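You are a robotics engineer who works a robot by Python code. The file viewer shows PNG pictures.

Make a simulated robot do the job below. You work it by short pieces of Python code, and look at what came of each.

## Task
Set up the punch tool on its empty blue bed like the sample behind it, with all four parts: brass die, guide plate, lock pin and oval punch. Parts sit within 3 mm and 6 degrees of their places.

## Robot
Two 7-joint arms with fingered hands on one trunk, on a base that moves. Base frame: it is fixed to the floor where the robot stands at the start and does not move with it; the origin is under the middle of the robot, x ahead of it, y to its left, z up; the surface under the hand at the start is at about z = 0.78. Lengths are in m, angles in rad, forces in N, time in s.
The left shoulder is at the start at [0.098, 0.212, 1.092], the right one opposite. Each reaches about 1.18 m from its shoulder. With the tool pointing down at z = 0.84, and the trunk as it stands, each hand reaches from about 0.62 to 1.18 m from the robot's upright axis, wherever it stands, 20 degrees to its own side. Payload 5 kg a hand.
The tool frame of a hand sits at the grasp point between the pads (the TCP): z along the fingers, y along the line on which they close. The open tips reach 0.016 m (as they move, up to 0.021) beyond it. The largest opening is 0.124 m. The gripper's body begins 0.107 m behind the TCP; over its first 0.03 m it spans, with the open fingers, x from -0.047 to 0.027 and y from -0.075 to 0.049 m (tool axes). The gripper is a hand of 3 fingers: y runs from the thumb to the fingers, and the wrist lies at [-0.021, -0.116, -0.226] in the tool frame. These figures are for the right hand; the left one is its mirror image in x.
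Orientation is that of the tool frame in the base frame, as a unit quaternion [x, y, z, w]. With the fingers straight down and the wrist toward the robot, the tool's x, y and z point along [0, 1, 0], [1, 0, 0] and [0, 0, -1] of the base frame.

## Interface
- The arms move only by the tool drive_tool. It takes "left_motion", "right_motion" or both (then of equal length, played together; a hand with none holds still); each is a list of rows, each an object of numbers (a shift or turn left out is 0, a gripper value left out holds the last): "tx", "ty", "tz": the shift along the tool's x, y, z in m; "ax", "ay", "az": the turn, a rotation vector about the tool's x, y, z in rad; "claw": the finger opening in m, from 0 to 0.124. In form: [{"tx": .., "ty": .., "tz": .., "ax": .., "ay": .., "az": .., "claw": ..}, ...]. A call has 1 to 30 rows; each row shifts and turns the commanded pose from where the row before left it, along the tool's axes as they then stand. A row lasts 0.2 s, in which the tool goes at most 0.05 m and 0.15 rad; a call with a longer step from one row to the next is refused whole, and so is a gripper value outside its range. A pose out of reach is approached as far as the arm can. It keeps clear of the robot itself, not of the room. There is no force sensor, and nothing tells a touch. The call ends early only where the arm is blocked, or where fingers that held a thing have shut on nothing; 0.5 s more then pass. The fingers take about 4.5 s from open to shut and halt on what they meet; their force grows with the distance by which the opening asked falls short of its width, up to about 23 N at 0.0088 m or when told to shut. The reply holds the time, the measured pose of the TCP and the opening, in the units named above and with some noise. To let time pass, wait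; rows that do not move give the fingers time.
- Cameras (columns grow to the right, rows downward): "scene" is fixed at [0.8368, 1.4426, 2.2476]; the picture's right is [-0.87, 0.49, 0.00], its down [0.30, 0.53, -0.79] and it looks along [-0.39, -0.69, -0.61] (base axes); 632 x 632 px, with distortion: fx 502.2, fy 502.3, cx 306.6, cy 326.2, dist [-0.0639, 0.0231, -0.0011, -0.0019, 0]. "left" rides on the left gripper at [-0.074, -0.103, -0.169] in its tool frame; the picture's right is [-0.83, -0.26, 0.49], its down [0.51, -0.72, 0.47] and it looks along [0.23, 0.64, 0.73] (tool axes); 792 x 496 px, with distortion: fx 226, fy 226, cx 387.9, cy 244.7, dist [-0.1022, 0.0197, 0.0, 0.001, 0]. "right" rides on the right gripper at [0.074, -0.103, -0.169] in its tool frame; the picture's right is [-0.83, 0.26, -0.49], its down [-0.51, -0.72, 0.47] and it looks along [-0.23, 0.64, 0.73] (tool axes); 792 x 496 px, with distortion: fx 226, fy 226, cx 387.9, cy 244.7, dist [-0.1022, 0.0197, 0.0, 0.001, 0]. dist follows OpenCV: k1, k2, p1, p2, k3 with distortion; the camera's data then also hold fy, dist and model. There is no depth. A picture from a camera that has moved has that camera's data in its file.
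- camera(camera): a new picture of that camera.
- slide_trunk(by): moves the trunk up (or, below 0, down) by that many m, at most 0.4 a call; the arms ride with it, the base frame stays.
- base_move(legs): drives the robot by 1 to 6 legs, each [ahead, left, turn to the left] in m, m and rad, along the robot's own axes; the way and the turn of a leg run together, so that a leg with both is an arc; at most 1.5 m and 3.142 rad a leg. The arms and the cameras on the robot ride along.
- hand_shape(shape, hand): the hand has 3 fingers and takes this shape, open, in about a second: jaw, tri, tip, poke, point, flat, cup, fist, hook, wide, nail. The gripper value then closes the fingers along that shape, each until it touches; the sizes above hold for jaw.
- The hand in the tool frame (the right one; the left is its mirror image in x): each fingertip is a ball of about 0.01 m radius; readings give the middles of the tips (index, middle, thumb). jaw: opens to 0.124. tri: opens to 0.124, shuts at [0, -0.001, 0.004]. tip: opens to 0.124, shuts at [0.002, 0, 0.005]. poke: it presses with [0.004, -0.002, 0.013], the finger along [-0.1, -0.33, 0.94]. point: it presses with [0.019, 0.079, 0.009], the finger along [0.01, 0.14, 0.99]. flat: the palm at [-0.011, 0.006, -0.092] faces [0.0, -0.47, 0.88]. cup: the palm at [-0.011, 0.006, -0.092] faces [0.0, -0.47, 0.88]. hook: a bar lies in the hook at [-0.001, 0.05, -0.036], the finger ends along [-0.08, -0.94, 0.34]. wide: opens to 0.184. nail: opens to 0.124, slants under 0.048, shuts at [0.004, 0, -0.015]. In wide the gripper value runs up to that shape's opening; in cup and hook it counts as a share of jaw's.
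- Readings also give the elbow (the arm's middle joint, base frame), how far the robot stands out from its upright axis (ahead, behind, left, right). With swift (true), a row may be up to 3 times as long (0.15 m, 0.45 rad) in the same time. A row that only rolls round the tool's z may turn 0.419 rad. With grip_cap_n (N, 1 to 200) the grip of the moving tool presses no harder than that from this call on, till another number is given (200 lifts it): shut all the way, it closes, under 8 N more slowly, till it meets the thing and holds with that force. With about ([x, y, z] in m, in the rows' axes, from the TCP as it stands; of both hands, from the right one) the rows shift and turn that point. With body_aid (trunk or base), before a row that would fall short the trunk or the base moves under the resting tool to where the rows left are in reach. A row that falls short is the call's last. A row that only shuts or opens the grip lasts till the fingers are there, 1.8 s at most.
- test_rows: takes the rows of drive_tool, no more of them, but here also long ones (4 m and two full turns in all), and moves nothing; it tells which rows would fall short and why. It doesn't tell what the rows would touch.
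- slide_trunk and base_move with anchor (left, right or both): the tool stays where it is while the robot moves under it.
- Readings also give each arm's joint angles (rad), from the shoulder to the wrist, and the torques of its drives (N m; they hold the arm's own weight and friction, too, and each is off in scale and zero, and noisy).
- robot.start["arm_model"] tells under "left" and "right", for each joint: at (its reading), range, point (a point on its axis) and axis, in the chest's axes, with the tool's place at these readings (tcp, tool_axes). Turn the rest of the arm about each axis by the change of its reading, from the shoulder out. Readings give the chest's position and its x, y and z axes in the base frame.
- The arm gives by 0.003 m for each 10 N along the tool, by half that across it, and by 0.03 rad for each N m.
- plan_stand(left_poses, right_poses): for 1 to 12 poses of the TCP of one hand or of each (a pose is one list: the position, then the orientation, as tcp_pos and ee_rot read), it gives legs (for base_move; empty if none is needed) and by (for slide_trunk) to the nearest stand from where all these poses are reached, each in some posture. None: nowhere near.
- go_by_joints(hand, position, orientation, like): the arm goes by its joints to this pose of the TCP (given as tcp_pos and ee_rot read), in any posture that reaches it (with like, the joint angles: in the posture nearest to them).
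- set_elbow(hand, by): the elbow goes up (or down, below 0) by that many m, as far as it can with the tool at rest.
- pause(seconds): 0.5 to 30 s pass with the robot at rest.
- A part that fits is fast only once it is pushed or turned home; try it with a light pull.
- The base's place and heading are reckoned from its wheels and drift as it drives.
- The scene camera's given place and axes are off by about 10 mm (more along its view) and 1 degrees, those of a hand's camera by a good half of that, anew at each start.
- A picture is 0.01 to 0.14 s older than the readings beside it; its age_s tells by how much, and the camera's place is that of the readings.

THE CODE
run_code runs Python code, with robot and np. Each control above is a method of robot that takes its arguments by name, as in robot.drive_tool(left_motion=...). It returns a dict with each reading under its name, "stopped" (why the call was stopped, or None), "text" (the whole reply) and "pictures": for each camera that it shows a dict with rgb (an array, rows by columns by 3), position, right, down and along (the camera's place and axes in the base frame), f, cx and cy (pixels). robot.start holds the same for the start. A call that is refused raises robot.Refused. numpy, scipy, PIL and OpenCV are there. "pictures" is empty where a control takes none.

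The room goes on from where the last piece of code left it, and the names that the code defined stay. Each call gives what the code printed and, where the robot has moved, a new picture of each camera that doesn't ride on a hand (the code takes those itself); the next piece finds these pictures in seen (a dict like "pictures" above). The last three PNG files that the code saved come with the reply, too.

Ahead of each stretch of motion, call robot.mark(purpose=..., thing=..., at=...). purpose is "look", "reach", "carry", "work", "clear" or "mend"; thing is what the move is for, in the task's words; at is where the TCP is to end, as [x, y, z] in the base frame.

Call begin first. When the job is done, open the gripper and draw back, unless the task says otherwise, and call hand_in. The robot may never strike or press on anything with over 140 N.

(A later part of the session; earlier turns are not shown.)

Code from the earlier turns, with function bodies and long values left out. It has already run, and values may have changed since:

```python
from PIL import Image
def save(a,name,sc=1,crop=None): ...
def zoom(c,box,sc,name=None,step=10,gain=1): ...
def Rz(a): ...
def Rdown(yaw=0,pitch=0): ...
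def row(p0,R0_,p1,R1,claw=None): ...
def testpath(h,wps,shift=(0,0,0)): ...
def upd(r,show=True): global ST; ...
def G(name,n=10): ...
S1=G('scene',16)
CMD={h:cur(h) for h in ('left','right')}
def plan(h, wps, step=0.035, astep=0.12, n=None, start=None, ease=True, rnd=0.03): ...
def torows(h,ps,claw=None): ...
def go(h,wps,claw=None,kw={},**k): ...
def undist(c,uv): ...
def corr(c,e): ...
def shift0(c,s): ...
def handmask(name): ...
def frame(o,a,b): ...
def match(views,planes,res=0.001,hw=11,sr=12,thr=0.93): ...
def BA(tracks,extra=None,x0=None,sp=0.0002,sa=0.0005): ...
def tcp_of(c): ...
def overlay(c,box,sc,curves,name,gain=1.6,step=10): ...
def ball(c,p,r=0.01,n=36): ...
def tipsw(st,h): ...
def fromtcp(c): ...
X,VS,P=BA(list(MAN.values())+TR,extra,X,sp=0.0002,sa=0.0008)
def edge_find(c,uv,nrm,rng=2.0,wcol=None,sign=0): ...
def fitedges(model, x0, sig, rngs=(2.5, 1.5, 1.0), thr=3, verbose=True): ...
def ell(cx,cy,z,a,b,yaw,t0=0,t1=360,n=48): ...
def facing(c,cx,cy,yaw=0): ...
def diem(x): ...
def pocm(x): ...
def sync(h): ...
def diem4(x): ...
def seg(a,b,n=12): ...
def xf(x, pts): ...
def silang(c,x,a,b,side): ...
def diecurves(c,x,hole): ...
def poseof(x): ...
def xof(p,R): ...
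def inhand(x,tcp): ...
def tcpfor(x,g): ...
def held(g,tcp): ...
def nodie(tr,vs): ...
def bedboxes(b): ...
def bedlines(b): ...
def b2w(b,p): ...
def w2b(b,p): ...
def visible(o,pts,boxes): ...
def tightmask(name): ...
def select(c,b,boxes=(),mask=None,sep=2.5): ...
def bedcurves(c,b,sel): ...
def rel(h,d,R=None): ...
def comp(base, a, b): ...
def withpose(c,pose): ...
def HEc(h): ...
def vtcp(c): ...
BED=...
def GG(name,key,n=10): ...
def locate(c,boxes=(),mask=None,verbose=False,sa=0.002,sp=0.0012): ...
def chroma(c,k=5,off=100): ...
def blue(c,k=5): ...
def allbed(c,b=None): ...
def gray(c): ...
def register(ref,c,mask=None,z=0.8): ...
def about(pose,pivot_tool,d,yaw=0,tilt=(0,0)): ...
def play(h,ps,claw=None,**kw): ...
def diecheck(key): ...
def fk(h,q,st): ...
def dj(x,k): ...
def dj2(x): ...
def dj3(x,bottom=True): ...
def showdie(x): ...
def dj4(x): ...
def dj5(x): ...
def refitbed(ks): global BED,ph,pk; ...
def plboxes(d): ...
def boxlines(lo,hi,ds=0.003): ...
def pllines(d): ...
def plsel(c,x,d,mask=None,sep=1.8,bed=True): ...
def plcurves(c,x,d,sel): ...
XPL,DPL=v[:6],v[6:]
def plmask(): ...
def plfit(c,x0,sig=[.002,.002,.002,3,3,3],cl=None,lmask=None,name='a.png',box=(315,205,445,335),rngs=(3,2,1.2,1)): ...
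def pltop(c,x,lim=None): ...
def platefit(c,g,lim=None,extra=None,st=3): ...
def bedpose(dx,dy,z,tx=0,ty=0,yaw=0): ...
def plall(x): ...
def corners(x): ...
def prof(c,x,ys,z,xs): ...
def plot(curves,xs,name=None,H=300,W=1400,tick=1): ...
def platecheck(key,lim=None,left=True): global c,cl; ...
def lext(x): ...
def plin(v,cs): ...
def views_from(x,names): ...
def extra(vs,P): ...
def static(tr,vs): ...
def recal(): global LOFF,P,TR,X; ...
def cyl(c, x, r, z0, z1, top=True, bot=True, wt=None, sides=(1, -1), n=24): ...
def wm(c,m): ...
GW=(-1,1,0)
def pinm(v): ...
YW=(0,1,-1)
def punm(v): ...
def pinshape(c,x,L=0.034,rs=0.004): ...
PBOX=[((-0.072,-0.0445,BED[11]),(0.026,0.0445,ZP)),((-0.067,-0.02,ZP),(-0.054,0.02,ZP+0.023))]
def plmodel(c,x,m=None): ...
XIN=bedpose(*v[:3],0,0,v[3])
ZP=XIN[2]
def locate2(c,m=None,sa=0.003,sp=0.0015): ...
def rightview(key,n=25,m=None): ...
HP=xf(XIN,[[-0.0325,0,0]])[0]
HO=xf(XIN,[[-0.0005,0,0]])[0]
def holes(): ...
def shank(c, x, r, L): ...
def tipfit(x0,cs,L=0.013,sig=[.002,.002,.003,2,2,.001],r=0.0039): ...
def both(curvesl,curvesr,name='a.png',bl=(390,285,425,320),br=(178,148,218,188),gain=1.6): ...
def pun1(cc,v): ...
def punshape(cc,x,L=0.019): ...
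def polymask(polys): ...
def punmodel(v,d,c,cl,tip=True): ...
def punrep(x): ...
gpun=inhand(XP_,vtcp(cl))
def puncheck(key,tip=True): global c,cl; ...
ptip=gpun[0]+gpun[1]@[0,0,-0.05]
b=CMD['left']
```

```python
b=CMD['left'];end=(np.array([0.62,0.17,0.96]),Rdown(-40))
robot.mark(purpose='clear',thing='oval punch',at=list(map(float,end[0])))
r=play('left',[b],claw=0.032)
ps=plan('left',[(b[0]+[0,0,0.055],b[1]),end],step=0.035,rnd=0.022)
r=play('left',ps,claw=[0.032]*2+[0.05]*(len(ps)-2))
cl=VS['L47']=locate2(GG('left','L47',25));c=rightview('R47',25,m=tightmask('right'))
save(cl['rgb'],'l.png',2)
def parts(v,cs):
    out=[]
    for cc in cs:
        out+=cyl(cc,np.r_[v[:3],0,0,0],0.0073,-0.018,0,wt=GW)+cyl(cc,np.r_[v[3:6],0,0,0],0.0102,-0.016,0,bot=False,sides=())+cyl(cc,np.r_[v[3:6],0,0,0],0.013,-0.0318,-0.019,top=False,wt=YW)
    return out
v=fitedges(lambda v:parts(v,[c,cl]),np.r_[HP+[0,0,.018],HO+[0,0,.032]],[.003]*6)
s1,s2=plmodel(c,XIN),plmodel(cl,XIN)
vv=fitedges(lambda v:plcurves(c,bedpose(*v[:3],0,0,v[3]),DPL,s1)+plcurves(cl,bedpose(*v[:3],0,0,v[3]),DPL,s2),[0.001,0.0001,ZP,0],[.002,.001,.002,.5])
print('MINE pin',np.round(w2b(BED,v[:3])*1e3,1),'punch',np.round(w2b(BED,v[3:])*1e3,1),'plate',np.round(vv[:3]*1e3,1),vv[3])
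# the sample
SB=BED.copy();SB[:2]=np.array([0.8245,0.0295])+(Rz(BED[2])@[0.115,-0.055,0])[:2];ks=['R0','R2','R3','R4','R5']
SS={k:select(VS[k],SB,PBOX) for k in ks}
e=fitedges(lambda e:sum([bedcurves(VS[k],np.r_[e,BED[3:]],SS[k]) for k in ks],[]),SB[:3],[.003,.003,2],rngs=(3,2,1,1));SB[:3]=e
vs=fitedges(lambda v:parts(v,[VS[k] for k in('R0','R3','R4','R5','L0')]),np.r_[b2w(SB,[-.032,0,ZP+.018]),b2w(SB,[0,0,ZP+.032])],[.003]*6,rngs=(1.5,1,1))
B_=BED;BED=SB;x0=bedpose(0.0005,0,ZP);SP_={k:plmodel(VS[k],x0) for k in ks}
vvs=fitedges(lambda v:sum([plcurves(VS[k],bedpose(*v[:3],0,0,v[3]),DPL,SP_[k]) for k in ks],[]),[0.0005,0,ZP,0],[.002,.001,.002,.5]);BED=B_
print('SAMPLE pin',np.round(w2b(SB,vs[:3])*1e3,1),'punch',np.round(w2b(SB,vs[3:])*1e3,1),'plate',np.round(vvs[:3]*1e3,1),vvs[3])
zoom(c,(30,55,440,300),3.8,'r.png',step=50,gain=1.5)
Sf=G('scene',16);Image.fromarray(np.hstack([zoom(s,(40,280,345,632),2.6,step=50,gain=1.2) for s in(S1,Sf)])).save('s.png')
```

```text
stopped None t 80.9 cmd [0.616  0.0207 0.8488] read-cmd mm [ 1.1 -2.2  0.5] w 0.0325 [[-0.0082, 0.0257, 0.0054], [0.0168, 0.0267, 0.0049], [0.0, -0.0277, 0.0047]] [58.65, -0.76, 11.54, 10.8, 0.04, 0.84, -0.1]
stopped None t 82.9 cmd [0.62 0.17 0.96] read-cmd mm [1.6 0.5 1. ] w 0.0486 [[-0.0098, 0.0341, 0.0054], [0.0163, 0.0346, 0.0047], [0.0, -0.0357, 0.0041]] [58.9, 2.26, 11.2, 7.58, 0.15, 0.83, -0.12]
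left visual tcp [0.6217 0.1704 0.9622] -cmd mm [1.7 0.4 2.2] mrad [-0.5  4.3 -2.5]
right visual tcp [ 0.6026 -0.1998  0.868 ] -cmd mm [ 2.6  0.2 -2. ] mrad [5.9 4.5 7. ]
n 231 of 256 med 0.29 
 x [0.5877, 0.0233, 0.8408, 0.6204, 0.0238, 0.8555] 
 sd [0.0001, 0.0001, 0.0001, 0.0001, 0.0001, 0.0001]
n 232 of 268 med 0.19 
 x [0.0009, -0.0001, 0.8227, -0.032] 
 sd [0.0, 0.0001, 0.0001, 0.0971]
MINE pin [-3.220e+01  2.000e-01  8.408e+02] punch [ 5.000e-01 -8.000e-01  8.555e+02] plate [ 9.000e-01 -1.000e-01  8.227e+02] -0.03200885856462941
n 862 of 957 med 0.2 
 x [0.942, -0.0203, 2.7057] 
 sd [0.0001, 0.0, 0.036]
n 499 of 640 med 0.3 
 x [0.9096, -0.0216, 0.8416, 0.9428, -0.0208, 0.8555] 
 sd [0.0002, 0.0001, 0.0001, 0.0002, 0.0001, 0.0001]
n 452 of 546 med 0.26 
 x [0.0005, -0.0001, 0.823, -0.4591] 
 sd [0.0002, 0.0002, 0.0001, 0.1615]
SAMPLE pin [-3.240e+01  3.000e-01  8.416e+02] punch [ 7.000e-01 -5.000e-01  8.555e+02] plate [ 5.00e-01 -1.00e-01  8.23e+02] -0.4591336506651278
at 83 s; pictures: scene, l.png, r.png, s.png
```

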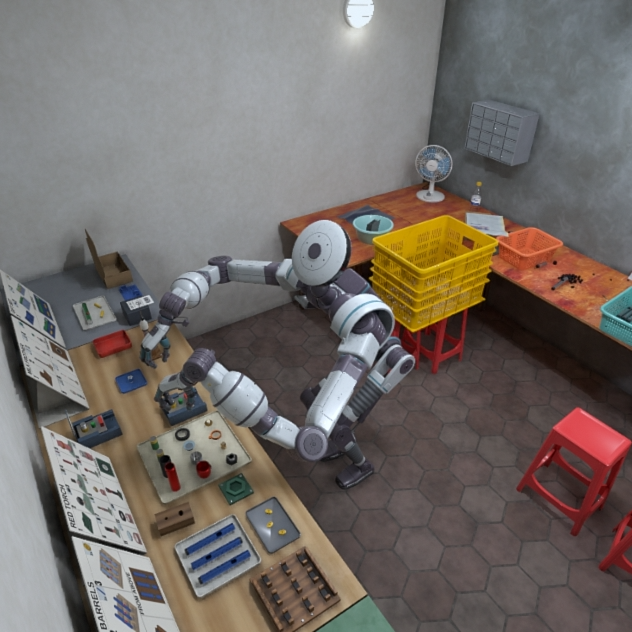

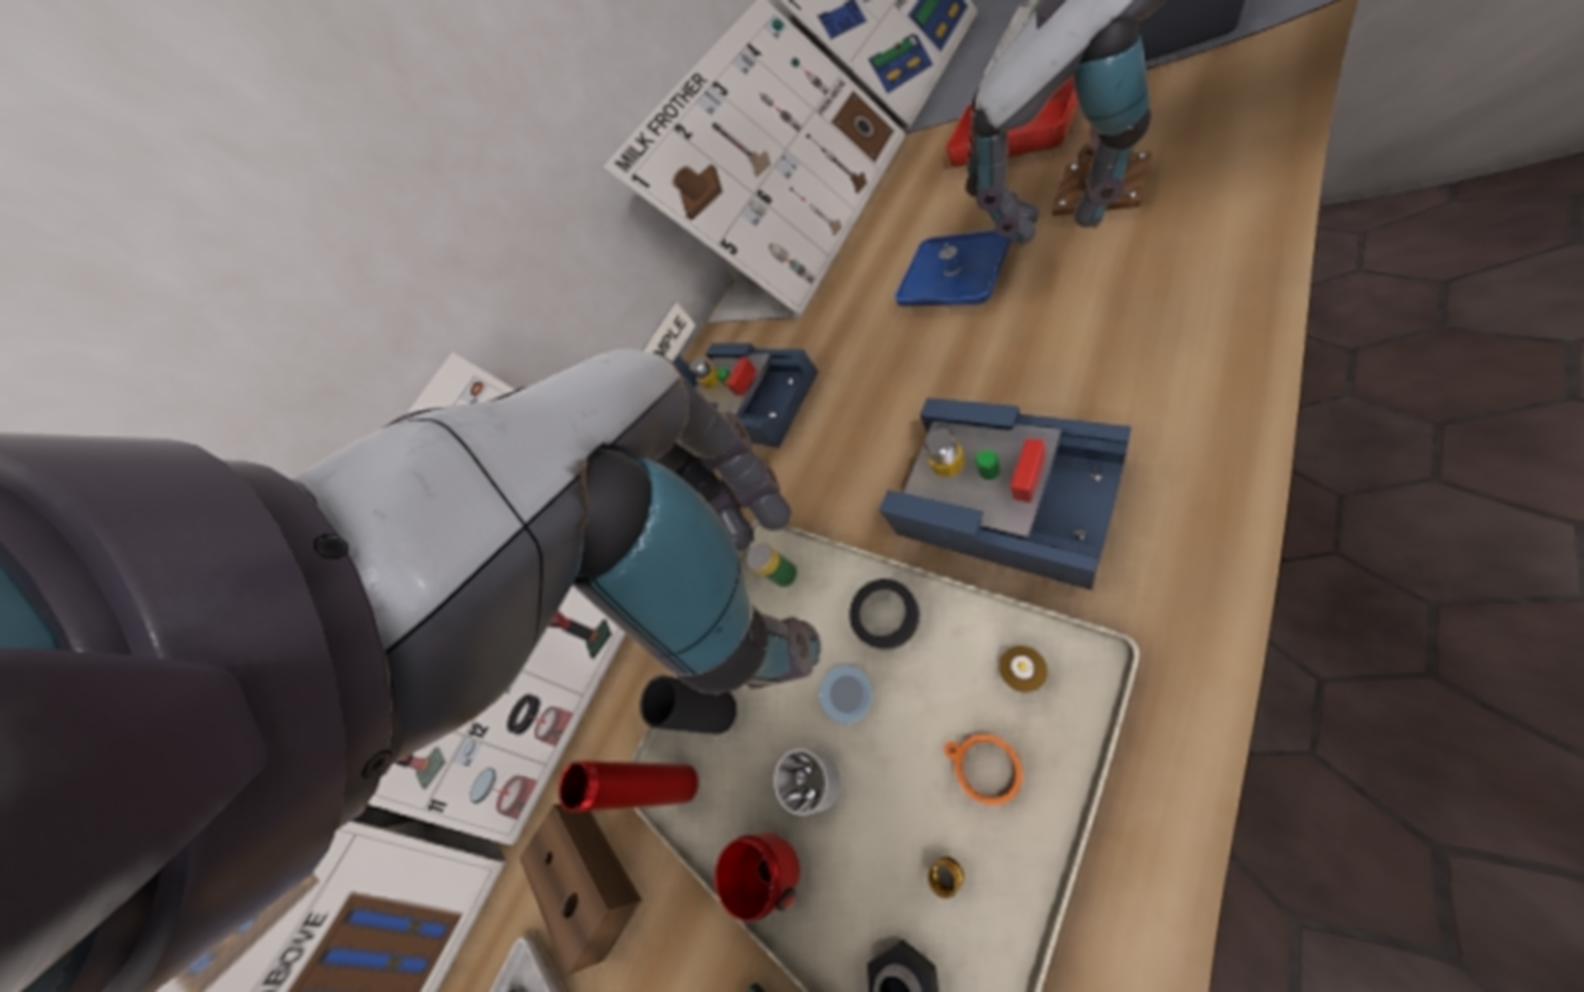

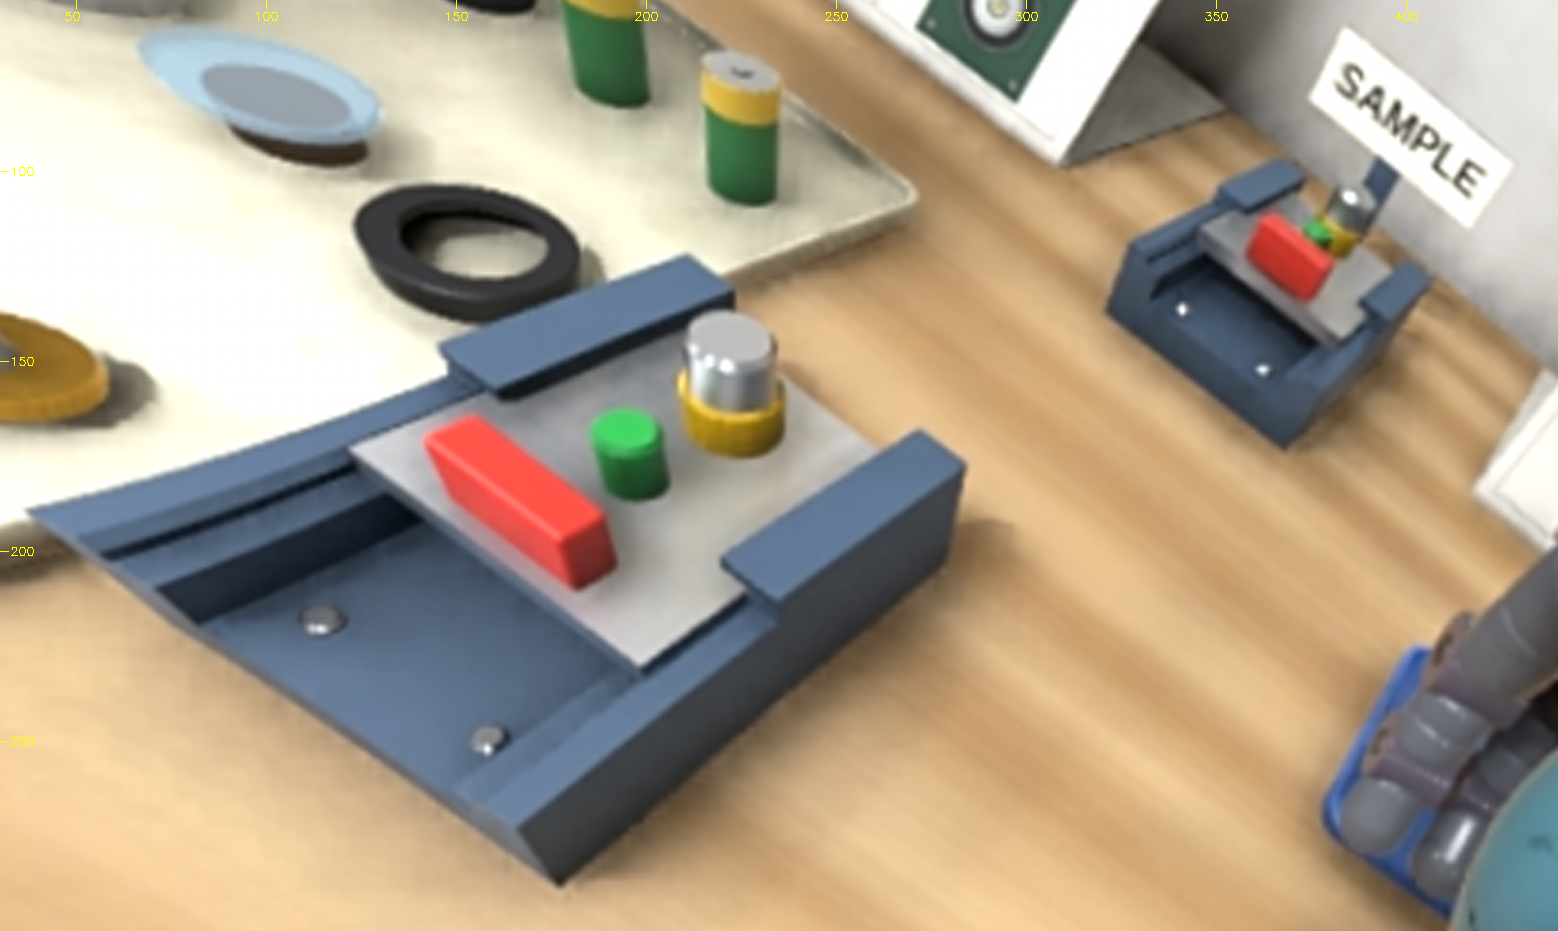

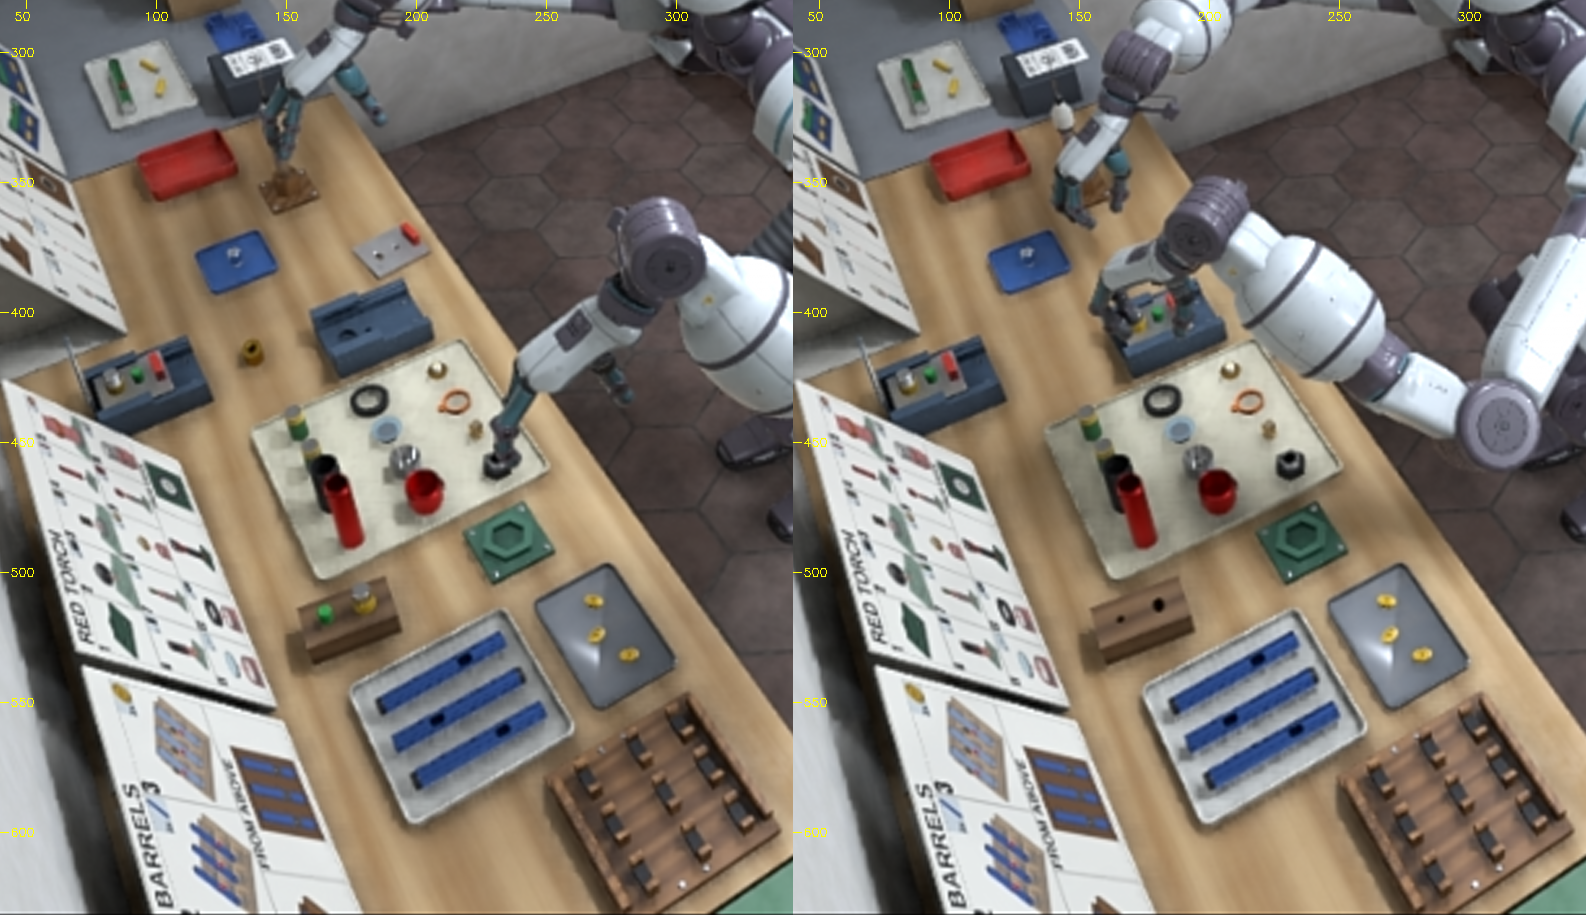

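Request:
hand_in()

```text
Handed in.
```

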